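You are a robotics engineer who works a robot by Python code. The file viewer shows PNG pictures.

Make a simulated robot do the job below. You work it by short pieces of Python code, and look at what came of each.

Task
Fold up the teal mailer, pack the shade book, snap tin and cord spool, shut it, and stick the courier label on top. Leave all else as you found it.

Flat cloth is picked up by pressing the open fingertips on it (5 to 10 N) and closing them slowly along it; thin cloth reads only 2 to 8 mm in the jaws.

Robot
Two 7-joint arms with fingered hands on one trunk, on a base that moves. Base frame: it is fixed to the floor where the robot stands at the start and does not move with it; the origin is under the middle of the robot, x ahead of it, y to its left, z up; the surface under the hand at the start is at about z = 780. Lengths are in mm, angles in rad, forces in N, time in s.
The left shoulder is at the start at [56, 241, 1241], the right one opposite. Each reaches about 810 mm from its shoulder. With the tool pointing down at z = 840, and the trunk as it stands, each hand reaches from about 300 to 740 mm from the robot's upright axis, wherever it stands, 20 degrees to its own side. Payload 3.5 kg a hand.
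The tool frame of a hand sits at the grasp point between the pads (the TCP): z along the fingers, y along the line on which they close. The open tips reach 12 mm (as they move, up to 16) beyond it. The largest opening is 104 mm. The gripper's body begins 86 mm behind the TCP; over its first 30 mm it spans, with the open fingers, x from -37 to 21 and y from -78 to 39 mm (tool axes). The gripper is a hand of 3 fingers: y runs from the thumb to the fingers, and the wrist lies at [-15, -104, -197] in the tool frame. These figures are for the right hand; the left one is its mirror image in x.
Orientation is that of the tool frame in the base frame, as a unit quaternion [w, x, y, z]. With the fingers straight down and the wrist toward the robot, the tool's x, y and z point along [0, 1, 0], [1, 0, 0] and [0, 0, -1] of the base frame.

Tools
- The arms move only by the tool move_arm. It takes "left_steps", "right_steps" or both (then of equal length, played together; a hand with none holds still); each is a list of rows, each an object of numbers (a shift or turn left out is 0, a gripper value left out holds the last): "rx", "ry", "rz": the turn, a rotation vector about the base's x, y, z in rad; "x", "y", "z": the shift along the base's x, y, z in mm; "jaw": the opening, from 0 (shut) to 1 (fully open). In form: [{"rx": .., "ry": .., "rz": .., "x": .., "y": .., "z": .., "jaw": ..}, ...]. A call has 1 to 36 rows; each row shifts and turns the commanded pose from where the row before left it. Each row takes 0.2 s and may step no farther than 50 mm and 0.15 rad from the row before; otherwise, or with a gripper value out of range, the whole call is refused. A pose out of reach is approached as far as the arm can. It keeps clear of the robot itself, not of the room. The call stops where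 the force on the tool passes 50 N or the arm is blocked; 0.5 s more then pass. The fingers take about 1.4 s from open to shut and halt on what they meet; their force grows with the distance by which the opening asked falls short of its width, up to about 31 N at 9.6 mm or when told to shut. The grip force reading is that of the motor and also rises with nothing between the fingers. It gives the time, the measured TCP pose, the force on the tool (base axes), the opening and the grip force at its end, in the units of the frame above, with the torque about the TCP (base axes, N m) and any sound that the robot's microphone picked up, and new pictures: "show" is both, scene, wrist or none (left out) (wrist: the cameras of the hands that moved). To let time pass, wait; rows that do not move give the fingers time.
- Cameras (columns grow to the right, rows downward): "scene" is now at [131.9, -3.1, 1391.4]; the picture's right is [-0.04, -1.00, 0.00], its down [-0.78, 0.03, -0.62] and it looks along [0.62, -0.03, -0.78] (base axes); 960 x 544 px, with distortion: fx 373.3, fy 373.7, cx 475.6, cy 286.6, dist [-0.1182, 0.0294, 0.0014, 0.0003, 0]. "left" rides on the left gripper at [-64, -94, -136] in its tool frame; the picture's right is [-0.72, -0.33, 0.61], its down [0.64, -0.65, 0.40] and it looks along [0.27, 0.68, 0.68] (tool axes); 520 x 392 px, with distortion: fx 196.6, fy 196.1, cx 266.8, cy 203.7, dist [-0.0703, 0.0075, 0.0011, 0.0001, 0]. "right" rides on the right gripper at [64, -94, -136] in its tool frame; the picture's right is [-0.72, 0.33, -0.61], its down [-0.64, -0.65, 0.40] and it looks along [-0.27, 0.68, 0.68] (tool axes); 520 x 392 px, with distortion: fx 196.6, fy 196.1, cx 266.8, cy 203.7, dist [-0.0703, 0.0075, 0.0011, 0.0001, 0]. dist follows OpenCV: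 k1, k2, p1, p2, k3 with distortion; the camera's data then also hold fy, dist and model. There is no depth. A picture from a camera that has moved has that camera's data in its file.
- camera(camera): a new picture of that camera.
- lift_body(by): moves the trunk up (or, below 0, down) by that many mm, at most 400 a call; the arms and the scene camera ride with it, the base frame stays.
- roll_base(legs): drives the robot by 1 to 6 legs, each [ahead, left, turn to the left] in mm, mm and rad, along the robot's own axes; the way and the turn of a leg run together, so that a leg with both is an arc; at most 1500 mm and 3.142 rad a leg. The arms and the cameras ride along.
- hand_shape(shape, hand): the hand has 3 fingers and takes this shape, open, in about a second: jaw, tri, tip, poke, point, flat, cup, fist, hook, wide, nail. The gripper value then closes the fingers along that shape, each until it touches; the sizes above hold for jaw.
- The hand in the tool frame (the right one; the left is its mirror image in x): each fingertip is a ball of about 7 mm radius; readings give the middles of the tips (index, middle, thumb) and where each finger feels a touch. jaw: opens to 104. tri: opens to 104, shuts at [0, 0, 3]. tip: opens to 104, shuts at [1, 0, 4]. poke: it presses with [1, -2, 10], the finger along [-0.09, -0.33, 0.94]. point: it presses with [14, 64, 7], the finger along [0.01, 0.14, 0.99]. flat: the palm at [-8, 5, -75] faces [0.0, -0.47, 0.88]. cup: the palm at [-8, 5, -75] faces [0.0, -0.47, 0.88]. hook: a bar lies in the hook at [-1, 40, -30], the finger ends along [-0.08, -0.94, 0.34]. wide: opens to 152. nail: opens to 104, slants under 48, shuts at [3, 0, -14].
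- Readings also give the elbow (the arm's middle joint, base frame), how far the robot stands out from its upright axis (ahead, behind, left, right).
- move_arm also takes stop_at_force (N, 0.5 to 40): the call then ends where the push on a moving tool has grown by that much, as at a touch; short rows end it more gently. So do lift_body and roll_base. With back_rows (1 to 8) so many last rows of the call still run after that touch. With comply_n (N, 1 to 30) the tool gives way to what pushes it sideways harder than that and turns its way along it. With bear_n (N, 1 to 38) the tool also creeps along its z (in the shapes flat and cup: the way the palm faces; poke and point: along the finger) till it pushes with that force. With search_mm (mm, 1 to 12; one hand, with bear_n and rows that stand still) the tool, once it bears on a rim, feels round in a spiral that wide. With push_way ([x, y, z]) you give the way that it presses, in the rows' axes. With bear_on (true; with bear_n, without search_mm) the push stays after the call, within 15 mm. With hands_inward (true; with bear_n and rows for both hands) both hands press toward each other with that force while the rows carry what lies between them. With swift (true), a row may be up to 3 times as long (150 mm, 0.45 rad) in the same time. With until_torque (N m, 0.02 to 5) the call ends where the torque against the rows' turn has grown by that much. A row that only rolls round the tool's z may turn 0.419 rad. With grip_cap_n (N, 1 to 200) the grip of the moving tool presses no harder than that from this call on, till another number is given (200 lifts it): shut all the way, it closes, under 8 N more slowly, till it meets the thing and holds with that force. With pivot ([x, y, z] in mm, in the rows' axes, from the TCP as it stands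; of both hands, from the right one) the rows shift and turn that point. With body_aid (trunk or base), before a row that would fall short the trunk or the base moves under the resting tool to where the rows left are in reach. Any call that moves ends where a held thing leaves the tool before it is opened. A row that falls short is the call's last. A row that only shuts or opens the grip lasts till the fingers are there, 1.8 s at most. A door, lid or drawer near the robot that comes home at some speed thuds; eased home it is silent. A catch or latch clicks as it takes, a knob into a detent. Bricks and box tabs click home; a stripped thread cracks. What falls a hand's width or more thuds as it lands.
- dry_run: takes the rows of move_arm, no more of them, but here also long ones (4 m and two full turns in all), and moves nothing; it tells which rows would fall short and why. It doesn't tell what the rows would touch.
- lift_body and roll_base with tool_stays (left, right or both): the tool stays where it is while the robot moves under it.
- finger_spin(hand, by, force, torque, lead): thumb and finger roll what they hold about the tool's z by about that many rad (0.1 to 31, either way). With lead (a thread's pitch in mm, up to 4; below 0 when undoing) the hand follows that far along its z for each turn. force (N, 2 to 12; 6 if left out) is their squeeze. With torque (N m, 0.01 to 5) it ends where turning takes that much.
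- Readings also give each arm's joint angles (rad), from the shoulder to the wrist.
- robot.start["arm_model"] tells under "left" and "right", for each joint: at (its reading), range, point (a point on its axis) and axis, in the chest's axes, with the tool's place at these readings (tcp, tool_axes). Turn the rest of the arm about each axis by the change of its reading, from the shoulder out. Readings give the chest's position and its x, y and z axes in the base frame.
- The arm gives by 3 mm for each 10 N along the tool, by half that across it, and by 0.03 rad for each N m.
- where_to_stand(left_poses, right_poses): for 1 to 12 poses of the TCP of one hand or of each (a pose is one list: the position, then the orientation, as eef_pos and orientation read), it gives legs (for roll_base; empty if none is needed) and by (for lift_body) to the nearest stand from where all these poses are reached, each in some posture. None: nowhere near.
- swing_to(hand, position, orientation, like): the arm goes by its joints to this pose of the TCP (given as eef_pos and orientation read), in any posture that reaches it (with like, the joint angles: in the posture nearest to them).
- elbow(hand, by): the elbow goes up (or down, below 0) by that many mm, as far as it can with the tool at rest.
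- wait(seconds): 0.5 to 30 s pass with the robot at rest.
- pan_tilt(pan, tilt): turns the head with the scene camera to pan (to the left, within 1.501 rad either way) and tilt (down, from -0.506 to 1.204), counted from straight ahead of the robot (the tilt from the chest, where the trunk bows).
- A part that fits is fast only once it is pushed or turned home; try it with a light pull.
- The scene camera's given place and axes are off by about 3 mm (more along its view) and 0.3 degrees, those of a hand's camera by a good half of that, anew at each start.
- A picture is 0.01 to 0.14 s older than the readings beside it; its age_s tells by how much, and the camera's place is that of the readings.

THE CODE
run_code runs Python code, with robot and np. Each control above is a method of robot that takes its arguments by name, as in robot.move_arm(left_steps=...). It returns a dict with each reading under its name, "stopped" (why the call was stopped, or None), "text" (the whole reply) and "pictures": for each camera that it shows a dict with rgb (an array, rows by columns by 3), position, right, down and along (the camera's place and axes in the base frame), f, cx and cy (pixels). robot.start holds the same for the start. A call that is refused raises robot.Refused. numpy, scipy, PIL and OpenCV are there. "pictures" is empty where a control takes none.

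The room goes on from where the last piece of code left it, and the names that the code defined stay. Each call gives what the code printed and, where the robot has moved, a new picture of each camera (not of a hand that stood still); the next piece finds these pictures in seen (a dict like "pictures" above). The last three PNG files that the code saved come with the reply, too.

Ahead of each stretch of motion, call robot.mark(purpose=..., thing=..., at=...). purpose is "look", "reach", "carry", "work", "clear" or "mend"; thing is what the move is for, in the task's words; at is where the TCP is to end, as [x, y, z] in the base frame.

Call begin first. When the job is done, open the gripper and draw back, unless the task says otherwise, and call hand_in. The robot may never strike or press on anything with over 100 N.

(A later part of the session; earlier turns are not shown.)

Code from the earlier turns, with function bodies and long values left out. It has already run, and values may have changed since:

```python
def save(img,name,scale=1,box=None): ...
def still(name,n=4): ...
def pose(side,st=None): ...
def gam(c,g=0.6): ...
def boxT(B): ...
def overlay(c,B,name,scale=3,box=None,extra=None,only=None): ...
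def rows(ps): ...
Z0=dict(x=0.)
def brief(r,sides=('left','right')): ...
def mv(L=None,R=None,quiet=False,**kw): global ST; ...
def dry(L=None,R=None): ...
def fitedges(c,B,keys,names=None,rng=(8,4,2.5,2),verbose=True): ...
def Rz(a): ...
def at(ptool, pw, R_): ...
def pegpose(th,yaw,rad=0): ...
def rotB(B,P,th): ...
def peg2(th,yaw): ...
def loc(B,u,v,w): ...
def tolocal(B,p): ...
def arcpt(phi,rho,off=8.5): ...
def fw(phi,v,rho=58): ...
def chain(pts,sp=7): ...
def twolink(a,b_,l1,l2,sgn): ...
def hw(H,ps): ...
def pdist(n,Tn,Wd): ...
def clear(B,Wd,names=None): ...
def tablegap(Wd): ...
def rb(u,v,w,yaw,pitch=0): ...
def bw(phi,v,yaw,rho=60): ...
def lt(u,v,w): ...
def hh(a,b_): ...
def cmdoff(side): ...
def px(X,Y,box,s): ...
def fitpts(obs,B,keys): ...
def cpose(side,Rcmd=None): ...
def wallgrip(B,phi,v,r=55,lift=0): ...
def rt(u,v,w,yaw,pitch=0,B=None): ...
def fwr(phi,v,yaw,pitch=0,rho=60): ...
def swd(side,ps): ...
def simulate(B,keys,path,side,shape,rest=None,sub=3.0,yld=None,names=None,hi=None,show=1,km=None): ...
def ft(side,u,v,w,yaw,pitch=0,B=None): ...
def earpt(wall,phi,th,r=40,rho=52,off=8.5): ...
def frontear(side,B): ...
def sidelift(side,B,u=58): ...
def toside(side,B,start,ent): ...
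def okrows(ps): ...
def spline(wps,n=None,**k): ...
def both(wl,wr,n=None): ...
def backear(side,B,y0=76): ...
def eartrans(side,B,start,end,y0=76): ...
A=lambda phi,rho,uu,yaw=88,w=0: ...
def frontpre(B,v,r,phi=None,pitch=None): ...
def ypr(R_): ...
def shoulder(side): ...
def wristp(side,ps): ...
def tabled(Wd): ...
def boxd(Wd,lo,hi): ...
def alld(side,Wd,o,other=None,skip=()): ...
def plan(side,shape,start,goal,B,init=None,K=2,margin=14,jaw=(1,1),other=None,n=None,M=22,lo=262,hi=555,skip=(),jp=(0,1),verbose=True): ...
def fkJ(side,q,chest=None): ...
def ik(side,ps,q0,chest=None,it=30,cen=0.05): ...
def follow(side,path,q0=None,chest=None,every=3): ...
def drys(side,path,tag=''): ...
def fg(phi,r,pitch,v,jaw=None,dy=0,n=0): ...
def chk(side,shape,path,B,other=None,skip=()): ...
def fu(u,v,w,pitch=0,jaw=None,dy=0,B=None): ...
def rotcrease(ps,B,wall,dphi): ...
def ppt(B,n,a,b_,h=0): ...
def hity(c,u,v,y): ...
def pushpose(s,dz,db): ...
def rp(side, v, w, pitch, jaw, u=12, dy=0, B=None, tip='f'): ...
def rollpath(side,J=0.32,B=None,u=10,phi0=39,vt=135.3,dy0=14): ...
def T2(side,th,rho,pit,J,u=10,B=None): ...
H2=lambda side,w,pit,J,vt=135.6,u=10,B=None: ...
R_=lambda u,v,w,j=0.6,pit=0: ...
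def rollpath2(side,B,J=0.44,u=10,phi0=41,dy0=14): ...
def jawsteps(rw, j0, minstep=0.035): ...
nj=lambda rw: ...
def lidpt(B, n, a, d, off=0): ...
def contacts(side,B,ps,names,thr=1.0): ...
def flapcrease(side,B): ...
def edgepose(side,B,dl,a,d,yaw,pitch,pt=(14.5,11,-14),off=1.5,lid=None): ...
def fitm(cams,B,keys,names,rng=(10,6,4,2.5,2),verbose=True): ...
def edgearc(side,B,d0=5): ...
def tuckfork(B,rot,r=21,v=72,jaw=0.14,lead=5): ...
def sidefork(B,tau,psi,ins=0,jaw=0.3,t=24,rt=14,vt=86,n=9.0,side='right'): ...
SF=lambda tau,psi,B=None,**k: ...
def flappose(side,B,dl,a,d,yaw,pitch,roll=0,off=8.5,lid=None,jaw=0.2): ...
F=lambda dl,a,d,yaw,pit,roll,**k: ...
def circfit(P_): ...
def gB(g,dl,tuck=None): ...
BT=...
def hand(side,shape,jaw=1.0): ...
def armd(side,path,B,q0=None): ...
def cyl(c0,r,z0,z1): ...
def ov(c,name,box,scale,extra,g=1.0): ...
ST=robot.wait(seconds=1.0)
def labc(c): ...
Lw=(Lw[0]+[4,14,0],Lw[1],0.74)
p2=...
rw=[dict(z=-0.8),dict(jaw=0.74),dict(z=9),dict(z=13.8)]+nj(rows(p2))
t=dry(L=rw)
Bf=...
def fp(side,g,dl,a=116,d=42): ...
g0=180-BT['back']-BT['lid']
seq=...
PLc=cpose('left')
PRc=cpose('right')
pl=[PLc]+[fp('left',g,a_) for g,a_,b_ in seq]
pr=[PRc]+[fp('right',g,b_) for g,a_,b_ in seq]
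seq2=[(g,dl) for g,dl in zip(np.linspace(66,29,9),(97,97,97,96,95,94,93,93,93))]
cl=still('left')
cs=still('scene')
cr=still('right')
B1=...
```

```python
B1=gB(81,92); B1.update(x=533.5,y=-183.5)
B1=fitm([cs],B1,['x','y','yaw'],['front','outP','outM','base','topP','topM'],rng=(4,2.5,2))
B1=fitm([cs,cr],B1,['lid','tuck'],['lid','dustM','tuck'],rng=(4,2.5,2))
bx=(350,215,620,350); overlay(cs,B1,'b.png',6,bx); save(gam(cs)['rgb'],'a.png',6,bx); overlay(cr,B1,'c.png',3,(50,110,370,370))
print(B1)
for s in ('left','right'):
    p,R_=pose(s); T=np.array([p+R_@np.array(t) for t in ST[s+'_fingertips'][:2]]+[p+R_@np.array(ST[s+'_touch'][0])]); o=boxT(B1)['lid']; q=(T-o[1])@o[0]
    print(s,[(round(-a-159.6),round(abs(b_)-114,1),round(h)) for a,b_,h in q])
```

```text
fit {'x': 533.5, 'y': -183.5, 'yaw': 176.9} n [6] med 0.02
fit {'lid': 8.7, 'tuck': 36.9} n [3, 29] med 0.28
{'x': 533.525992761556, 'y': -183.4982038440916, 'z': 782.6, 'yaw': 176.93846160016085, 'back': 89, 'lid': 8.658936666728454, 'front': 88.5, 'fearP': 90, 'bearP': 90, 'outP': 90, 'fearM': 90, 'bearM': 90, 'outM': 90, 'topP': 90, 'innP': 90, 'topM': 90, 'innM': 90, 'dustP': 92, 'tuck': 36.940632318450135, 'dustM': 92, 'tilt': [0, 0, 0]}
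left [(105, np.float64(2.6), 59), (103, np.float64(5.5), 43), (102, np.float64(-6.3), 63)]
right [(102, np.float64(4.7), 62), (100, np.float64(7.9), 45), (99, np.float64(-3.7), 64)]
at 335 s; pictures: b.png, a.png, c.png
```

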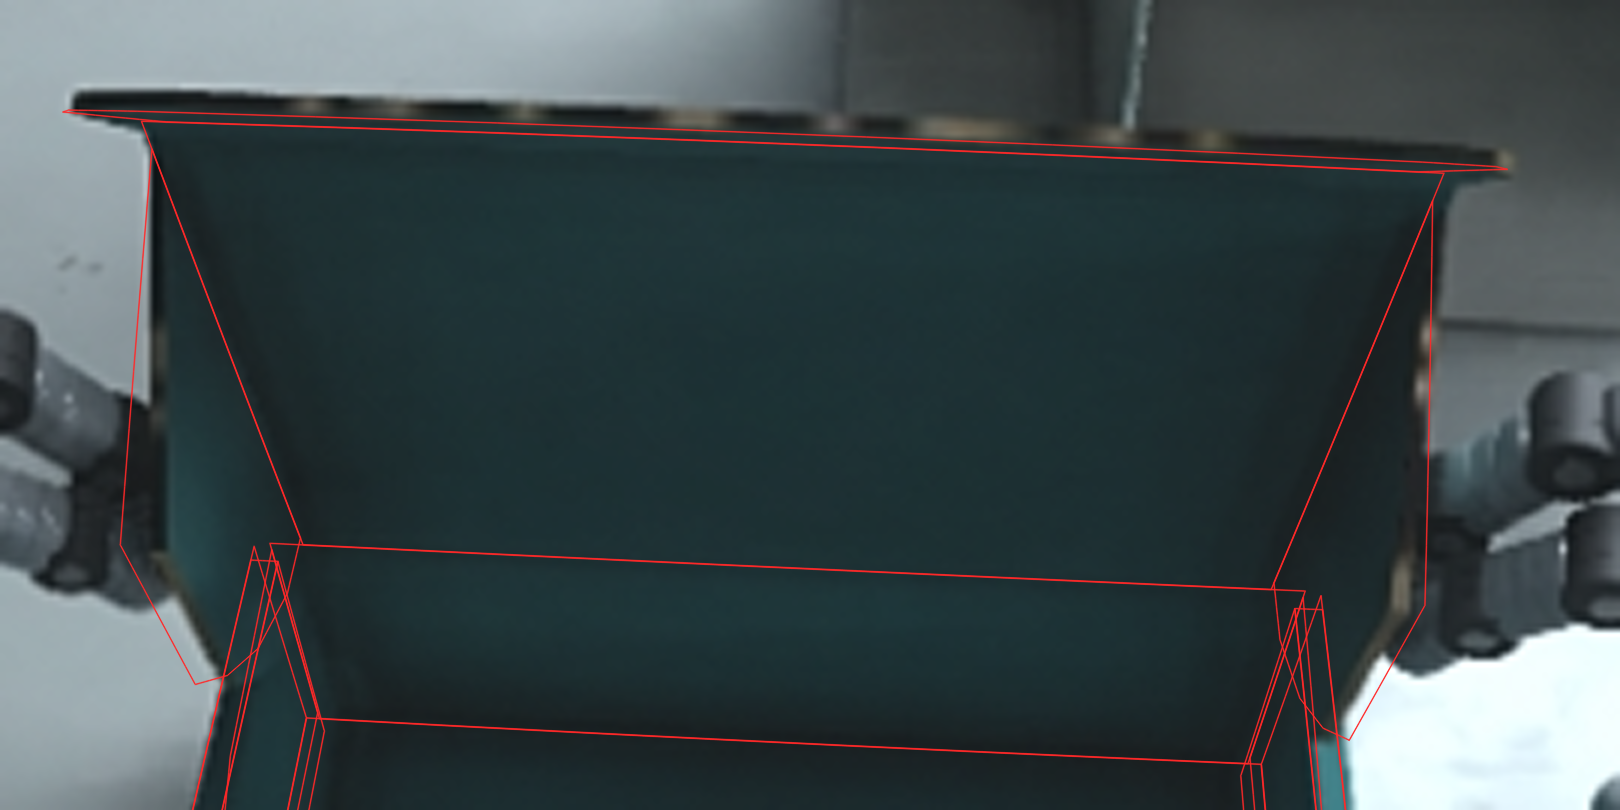

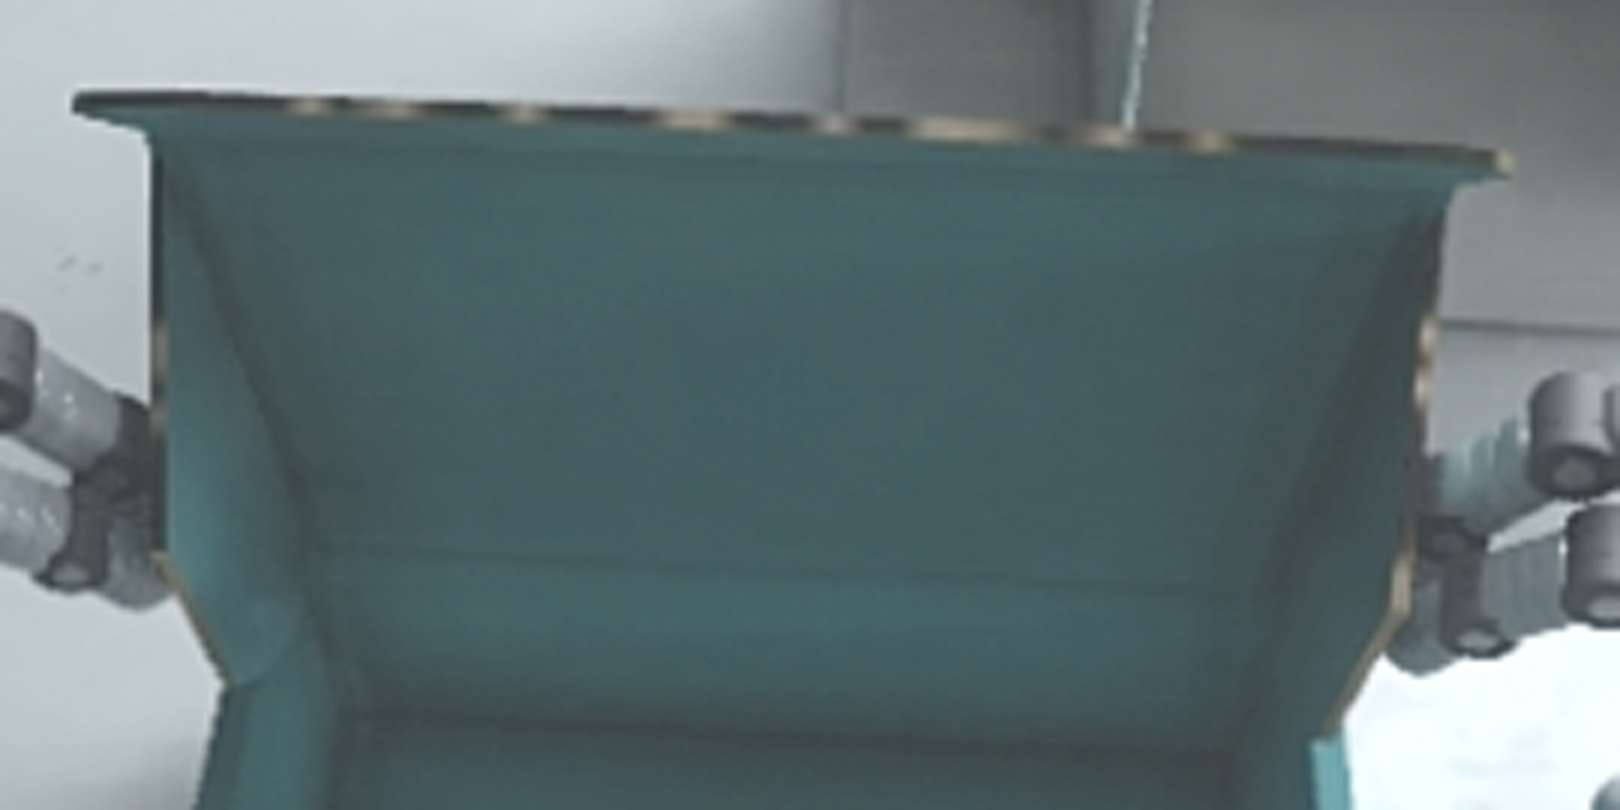

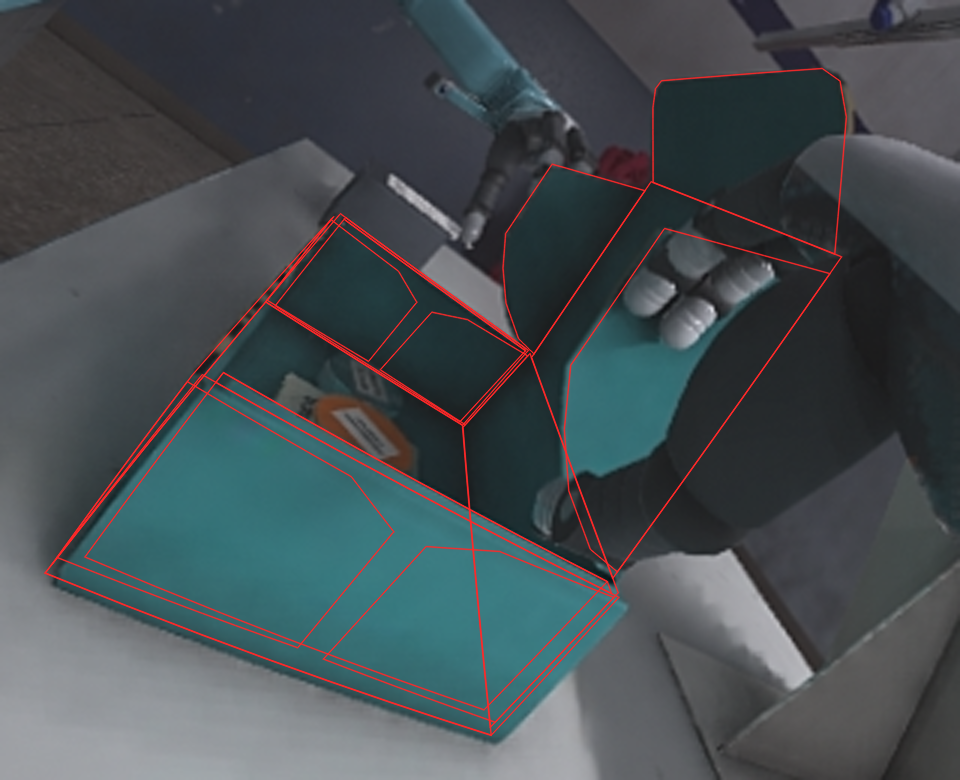

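```python
ST=robot.wait(seconds=2.0); brief(ST)
```

```text
t 337.4 stopped: None
left [551.6 -30.2 928.4] z-axis [0.08, -0.65, -0.75] y-axis [0.09, -0.75, 0.66] F [0.2, 0.9, 0.9] M [-0.09, -0.02, 0.0] w 75.4 g 0.0 q [0.91, 1.26, -1.06, 2.02, 2.67, -0.72, -1.58] elbow [321.4, 336.7, 1062.9]
right [ 536.  -331.7  931.5] z-axis [0.16, 0.69, -0.7] y-axis [0.16, 0.69, 0.71] F [-0.7, -2.3, 0.0] M [0.06, -0.01, -0.01] w 59.8 g 0.1 q [0.29, 1.19, -0.43, 2.14, 2.49, -0.66, -1.46] elbow [268.3, -699.7, 1023.7]
  >> left_mean force: [-0.24, 1.03, 0.26]
  >> left_touch: [[-9.8, 47.6, 10.9], -, -]
  >> right_mean force: [0.32, -1.05, 0.35]
  >> right_touch: [[9.8, 39.2, 11.4], -, -]
at 337 s; pictures: scene
```

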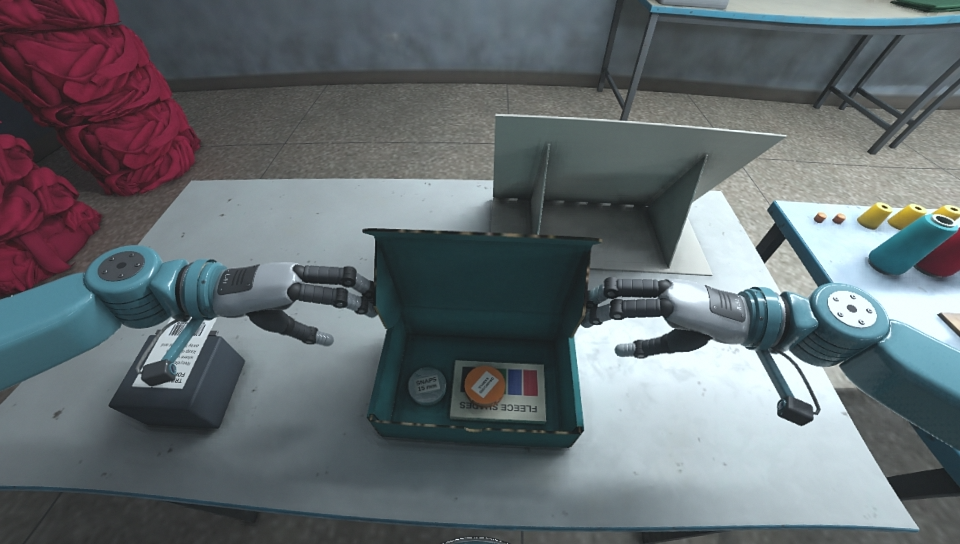

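```python
BT.update(x=B1['x'],y=B1['y'],yaw=B1['yaw'],lid=B1['lid'],tuck=36)
def fp(side,g,dl,a=116,d=42,roll=0,sq=0,off=10.4):
    B=gB(g,dl)
    p=flappose(side,B,dl,a,d,80,41,roll,off=off,jaw=0.735) if side=='left' else flappose(side,B,dl,a,d,80,45,roll,off=off,jaw=0.585)
    return (p[0]+Rz(BT['yaw'])@np.array([0,sq if side=='left' else -sq,0]),p[1],p[2])
print(fp('left',82.3,97.6,105,58)[0],pose('left')[0],fp('right',82.3,95.3,102,61)[0],pose('right')[0])
PLc=cpose('left'); PRc=cpose('right'); print(PLc[0],PRc[0])
pl=[PLc]+[fp('left',*s) for s in ((83,86,106,56),(84,71,109,50),(85,57,113,41),(85,46,118,31),(85,40,121,23))]
pr=[PRc]+[fp('right',*s) for s in ((83,83,104,58),(84,67,108,51),(85,52,113,41),(85,41,118,31),(85,35,121,23))]
for a_,b_ in zip(pl,pr): print(a_[0].round(1),b_[0].round(1))
t=dry(L=nj(rows(pl)),R=nj(rows(pr)))
if 'every row is in reach' in t:
    robot.mark(purpose='mend',thing='teal mailer (dust flaps and lid)',at=[float(v) for v in pl[-1][0].round()])
    mv(L=nj(rows(pl)),R=nj(rows(pr)))
    cl=still('left'); cs=still('scene'); cr=still('right')
    B1=gB(85,52); B1['dustP']=48
    B1=fitm([cs,cr],B1,['x','yaw','lid','dustM','dustP','tuck'],['lid','dustM','dustP','tuck','front','outP','outM','base'],rng=(6,4,2.5,2))
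    overlay(cs,B1,'b.png',3,(320,170,660,460)); overlay(cl,B1,'a.png',3,(200,100,520,340)); overlay(cr,B1,'c.png',3,(0,100,320,340))
```

```text
[552.2 -30.6 929.5] [551.6 -30.2 928.4] [ 535.  -332.2  929.2] [ 536.  -331.7  931.5]
[551.6 -30.2 928.4] [ 536.  -331.7  931.5]
[551.6 -30.2 928.4] [ 536.  -331.7  931.5]
[557.6 -19.2 931.8] [ 540.6 -345.2  932.7]
[570.8  -8.1 937.1] [ 554.5 -358.   939.3]
[587.6  -4.  943.4] [ 572.6 -363.   946.7]
[600.7  -6.8 949.6] [ 585.6 -360.4  952.8]
[608.4 -11.9 953.3] [ 593.4 -355.4  956.5]
DRY: every row is in reach
left fingertips at the last pose, as now bent (base frame): [[607.0, -49.0, 978.0], [624.0, -49.0, 980.0], [604.0, 20.0, 920.0]]
right fingertips at the last pose, as now bent (base frame): [[594.0, -326.0, 979.0], [610.0, -330.0, 979.0], [588.0, -380.0, 927.0]]
t 338.9 stopped: None
left [608.3 -12.  953.6] z-axis [0.08, -0.65, -0.75] y-axis [0.09, -0.75, 0.66] F [0.0, -0.5, 0.1] M [0.0, -0.01, 0.02] w 76.2 g 0.0 q [1.0, 1.14, -0.97, 1.8, 2.6, -0.88, -1.45] elbow [349.8, 320.2, 1051.3]
right [ 593.3 -356.4  957.1] z-axis [0.16, 0.69, -0.71] y-axis [0.16, 0.69, 0.7] F [0.2, -0.4, -0.9] M [-0.01, 0.03, -0.04] w 59.7 g 0.1 q [0.54, 1.11, -0.48, 1.93, 2.44, -0.84, -1.32] elbow [308.8, -686.3, 1014.2]
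  >> left joints allow a turn about the tool's z of: [2.443, -0.698]
  >> right joints allow a turn about the tool's z of: [0.698, -2.618]
fit {'x': 534.6, 'yaw': 176.8, 'lid': 2.9, 'dustM': 56.0, 'dustP': 54.5, 'tuck': 36.5} n [19, 38] med 0.27
at 339 s; pictures: scene, right, left, b.png, a.png, c.png
```

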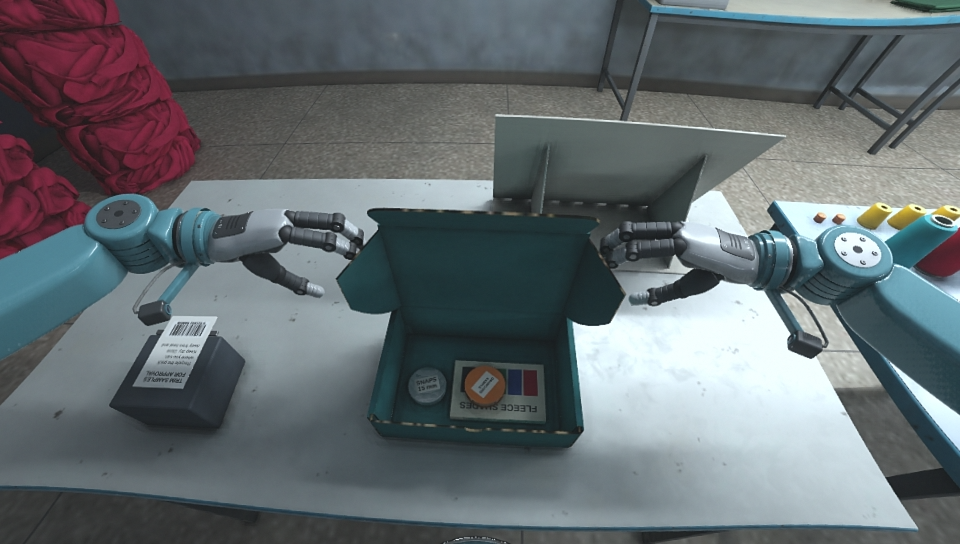

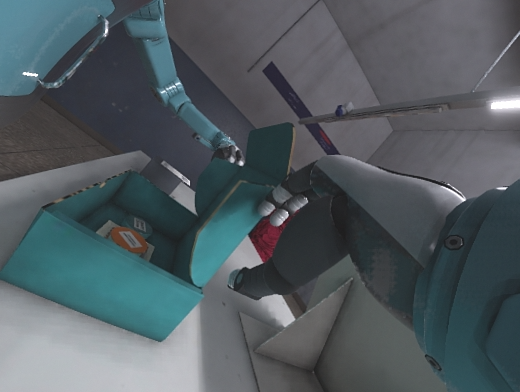

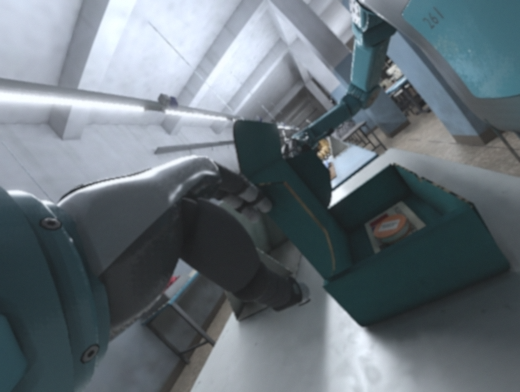

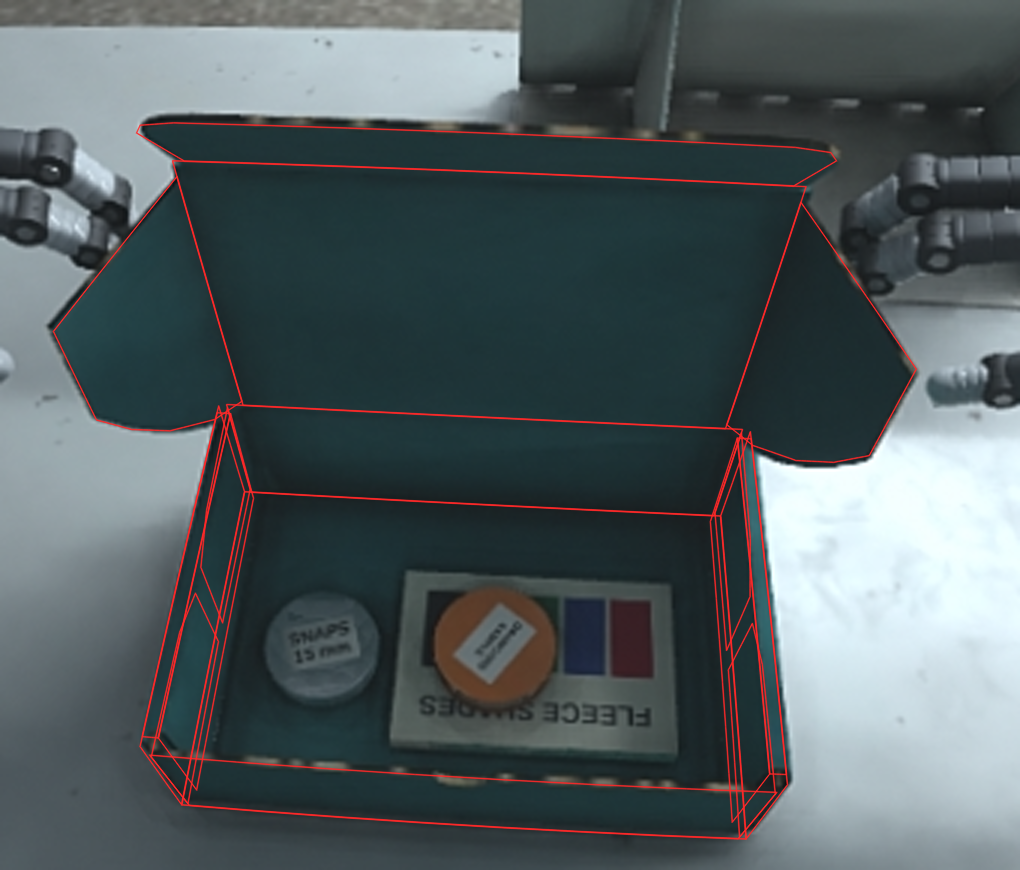

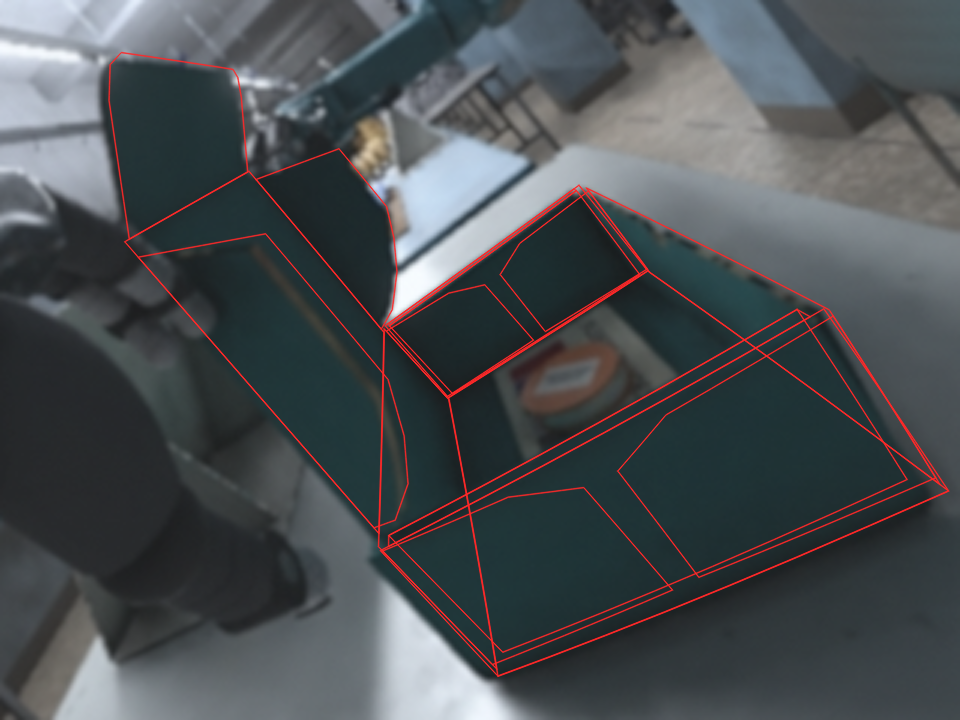

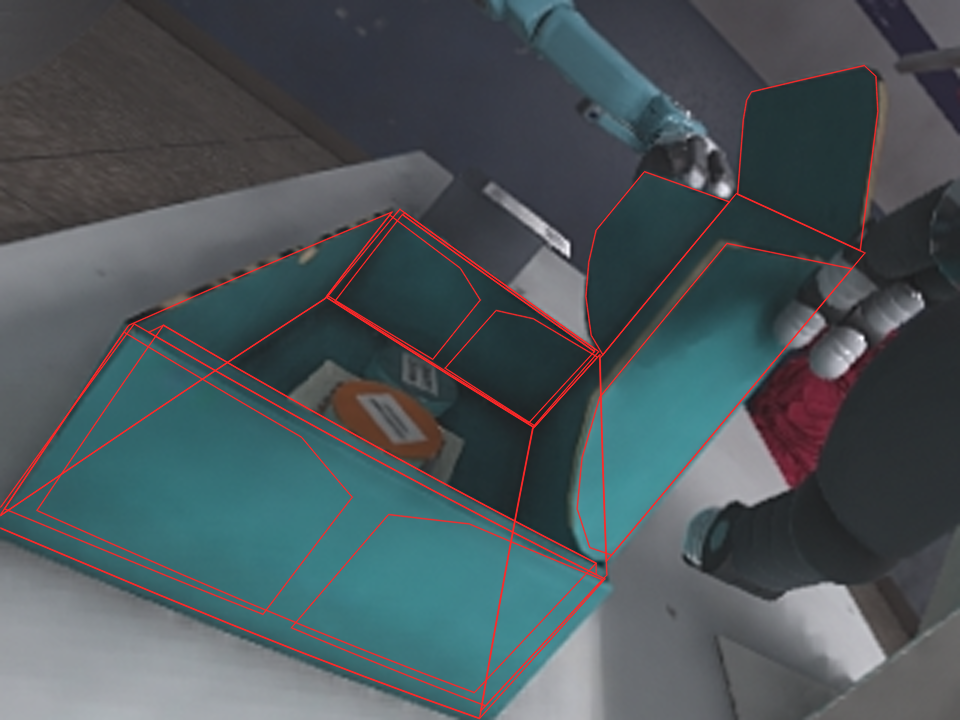

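```python
BT.update(x=534.9,y=-183.7,yaw=176.8,lid=2.7)
g0=180-BT['back']-BT['lid']
seq=[(g0,52,122,22.5,0,0),(g0,66,122,22.5,0,0),(g0,80,122,22.5,0,0),(g0-0.3,92,122,22.5,0,0),(g0-0.6,100,122,22.5,0,0),(g0-0.8,100,122,22.5,0,2)]
PLc=cpose('left'); PRc=cpose('right')
pl=[PLc]+[fp('left',*s) for s in seq]; pr=[PRc]+[fp('right',*s) for s in seq]
for a_,b_ in zip(pl,pr): print(a_[0].round(1),b_[0].round(1))
robot.mark(purpose='work',thing='teal mailer (dust flaps and lid)',at=[float(v) for v in pl[-1][0].round()])
mv(L=nj(rows(pl))+[Z0]*4,R=nj(rows(pr))+[Z0]*4)
def look(Bi,keys=('x','lid','tuck')):
    global cl,cs,cr
    cl=still('left'); cs=still('scene'); cr=still('right')
    B_=fitm([cs,cr],Bi,list(keys),['lid','dustM','tuck','front','outP','outM','base'],rng=(5,3,2.5,2))
    overlay(cs,B_,'b.png',4,(340,190,640,470)); overlay(cl,B_,'a.png',3,(170,100,490,370)); overlay(cr,B_,'c.png',3,(30,100,350,370))
    for s in ('left','right'):
        p,R_=pose(s); tc=[t for t in (ST.get(s+'_touch') or []) if t is not None]
        T=np.array([p+R_@np.array(t) for t in ST[s+'_fingertips'][:2]+tc]); o=boxT(B_)['lid']; q=(T-o[1])@o[0]
        print(s,[(round(-a-159.6),float(round(abs(b_)-114,1)),round(h)) for a,b_,h in q])
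    return B_
B1=look(gB(87,100))
```

```text
[608.3 -12.  953.6] [ 593.3 -356.4  957.1]
[612.4 -14.7 954.9] [ 594.8 -353.   958. ]
[607.3 -17.8 954.8] [ 590.  -349.4  957.8]
[603.  -22.1 954.7] [ 586.2 -344.6  957.7]
[599.6 -26.4 954.4] [ 583.4 -339.9  957.5]
[597.7 -29.6 954.3] [ 581.8 -336.6  957.3]
[597.1 -31.6 954.2] [ 581.5 -334.5  957.2]
t 341.4 stopped: None
left [598.3 -30.2 952.8] z-axis [0.08, -0.65, -0.76] y-axis [0.09, -0.75, 0.66] F [0.7, 8.8, 0.7] M [-0.21, 0.04, 0.04] w 75.7 g 0.1 q [0.99, 1.14, -0.98, 1.87, 2.56, -0.82, -1.41] elbow [349.4, 322.5, 1049.0]
right [ 581.6 -336.5  957.4] z-axis [0.17, 0.69, -0.7] y-axis [0.16, 0.68, 0.71] F [-0.3, -9.9, -1.4] M [0.14, 0.02, -0.03] w 60.2 g 0.1 q [0.51, 1.1, -0.48, 2.01, 2.4, -0.76, -1.31] elbow [308.5, -686.2, 1008.0]
  >> left_mean force: [0.8, 6.3, 0.4]
  >> left_touch: [[-3.5, 46.9, 10.5], -, -]
  >> right_mean force: [0.09, -6.92, -0.71]
  >> right_touch: [[2.9, 38.9, 12.0], -, -]
  >> left joints allow a turn about the tool's z of: [2.443, -0.698]
  >> right joints allow a turn about the tool's z of: [0.524, -2.793]
fit {'x': 531.4, 'lid': 166.3, 'tuck': 36.0} n [6, 5] med 0.13
left [(-108, 6.5, -54), (-114, 8.3, -38), (-106, 0.7, -50)]
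right [(-109, 7.1, -56), (-115, 8.9, -39), (-107, -0.1, -50)]
at 341 s; pictures: scene, right, left, b.png, a.png, c.png
```

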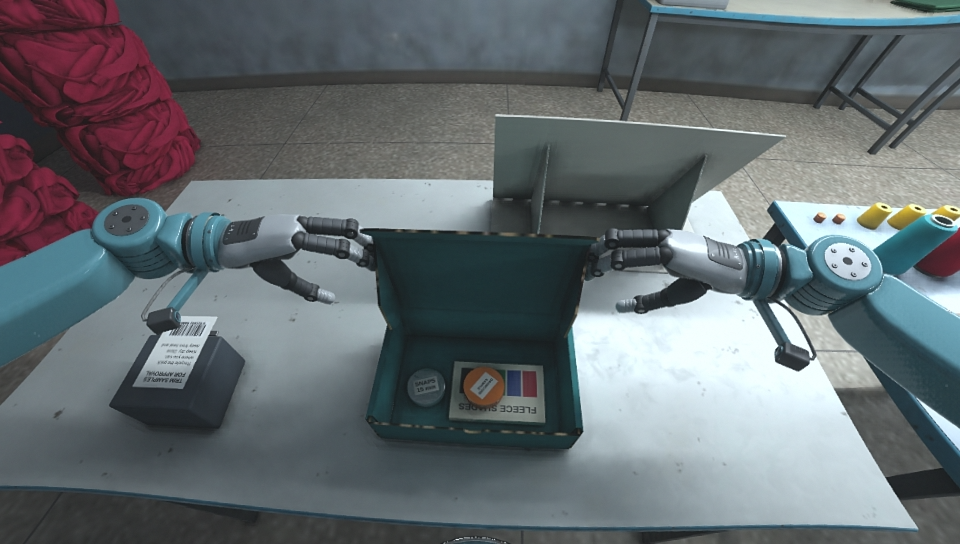

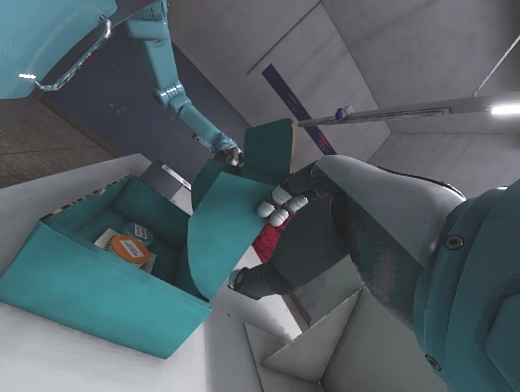

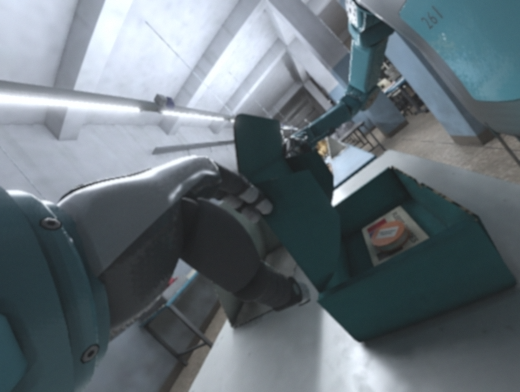

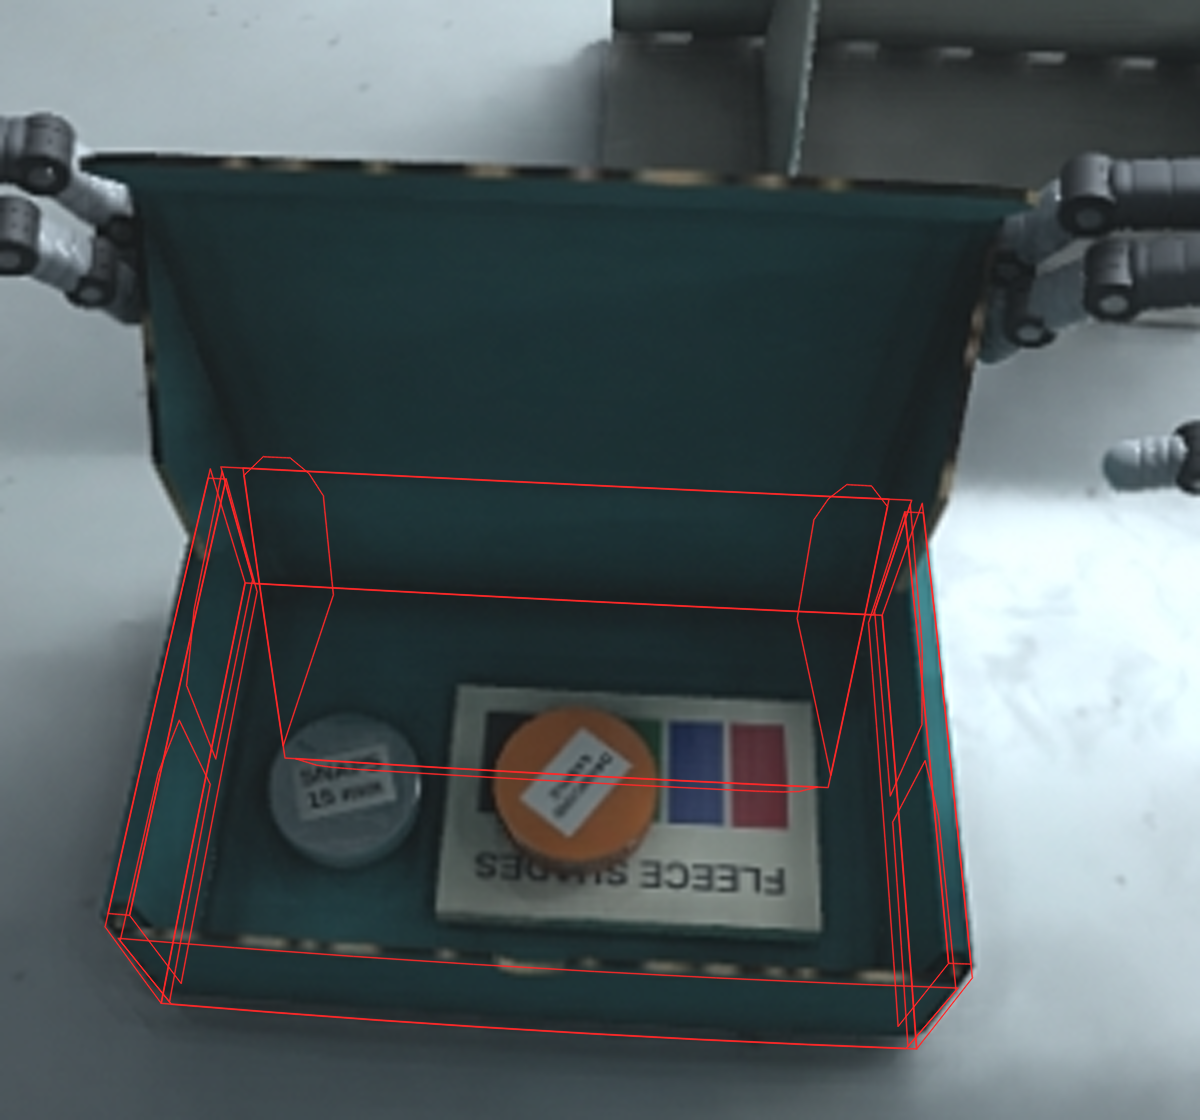

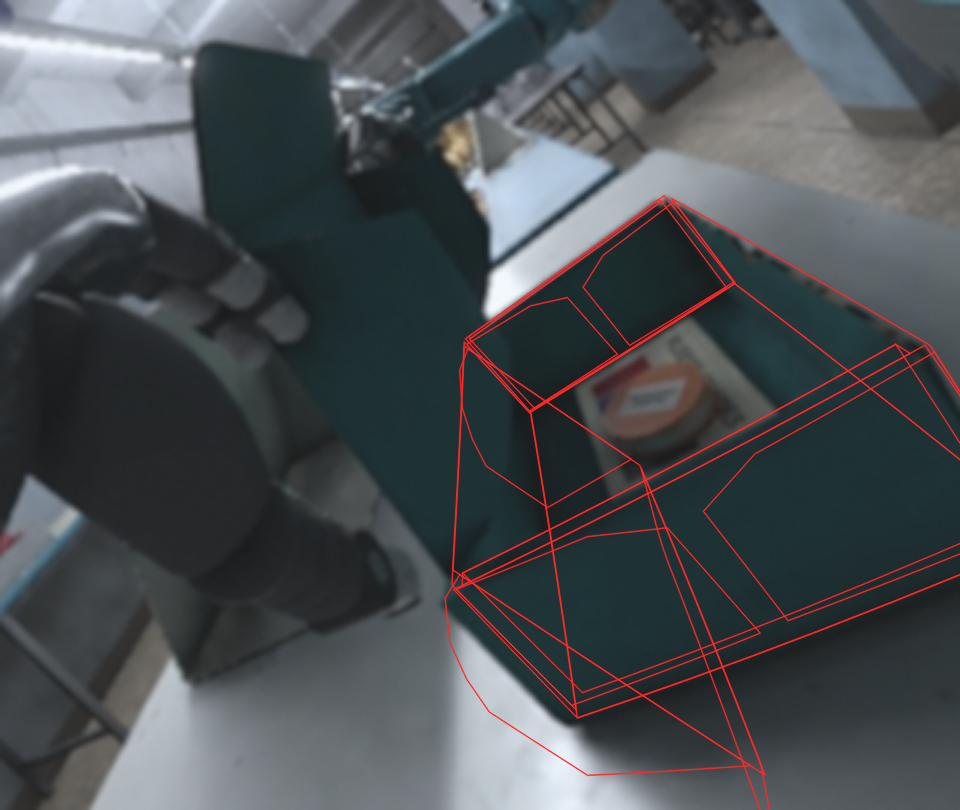

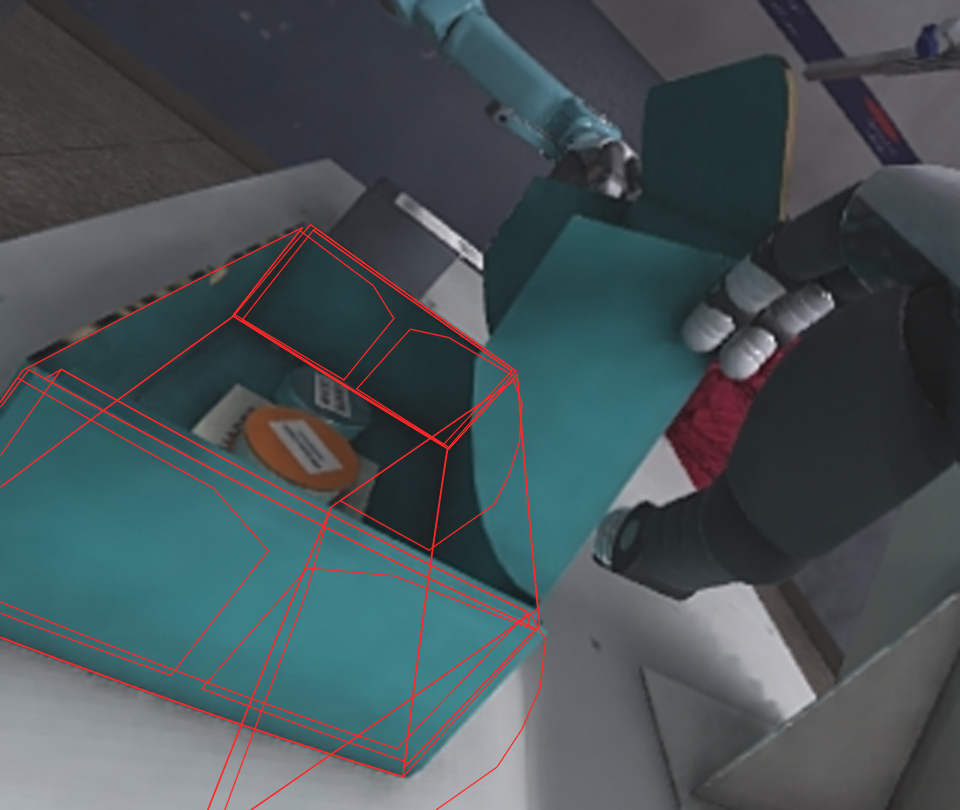

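```python
Bi=gB(83,100); Bi['x']=532; Bi['y']=-183.2
B1=look(Bi,keys=('lid',))
```

```text
fit {'lid': 8.5} n [7, 32] med 0.48
left [(120, 5.9, 9), (120, 7.8, -7), (117, 0.2, 6)]
right [(122, 7.7, 11), (121, 9.4, -6), (118, 0.5, 7)]
at 341 s; pictures: b.png, a.png, c.png
```

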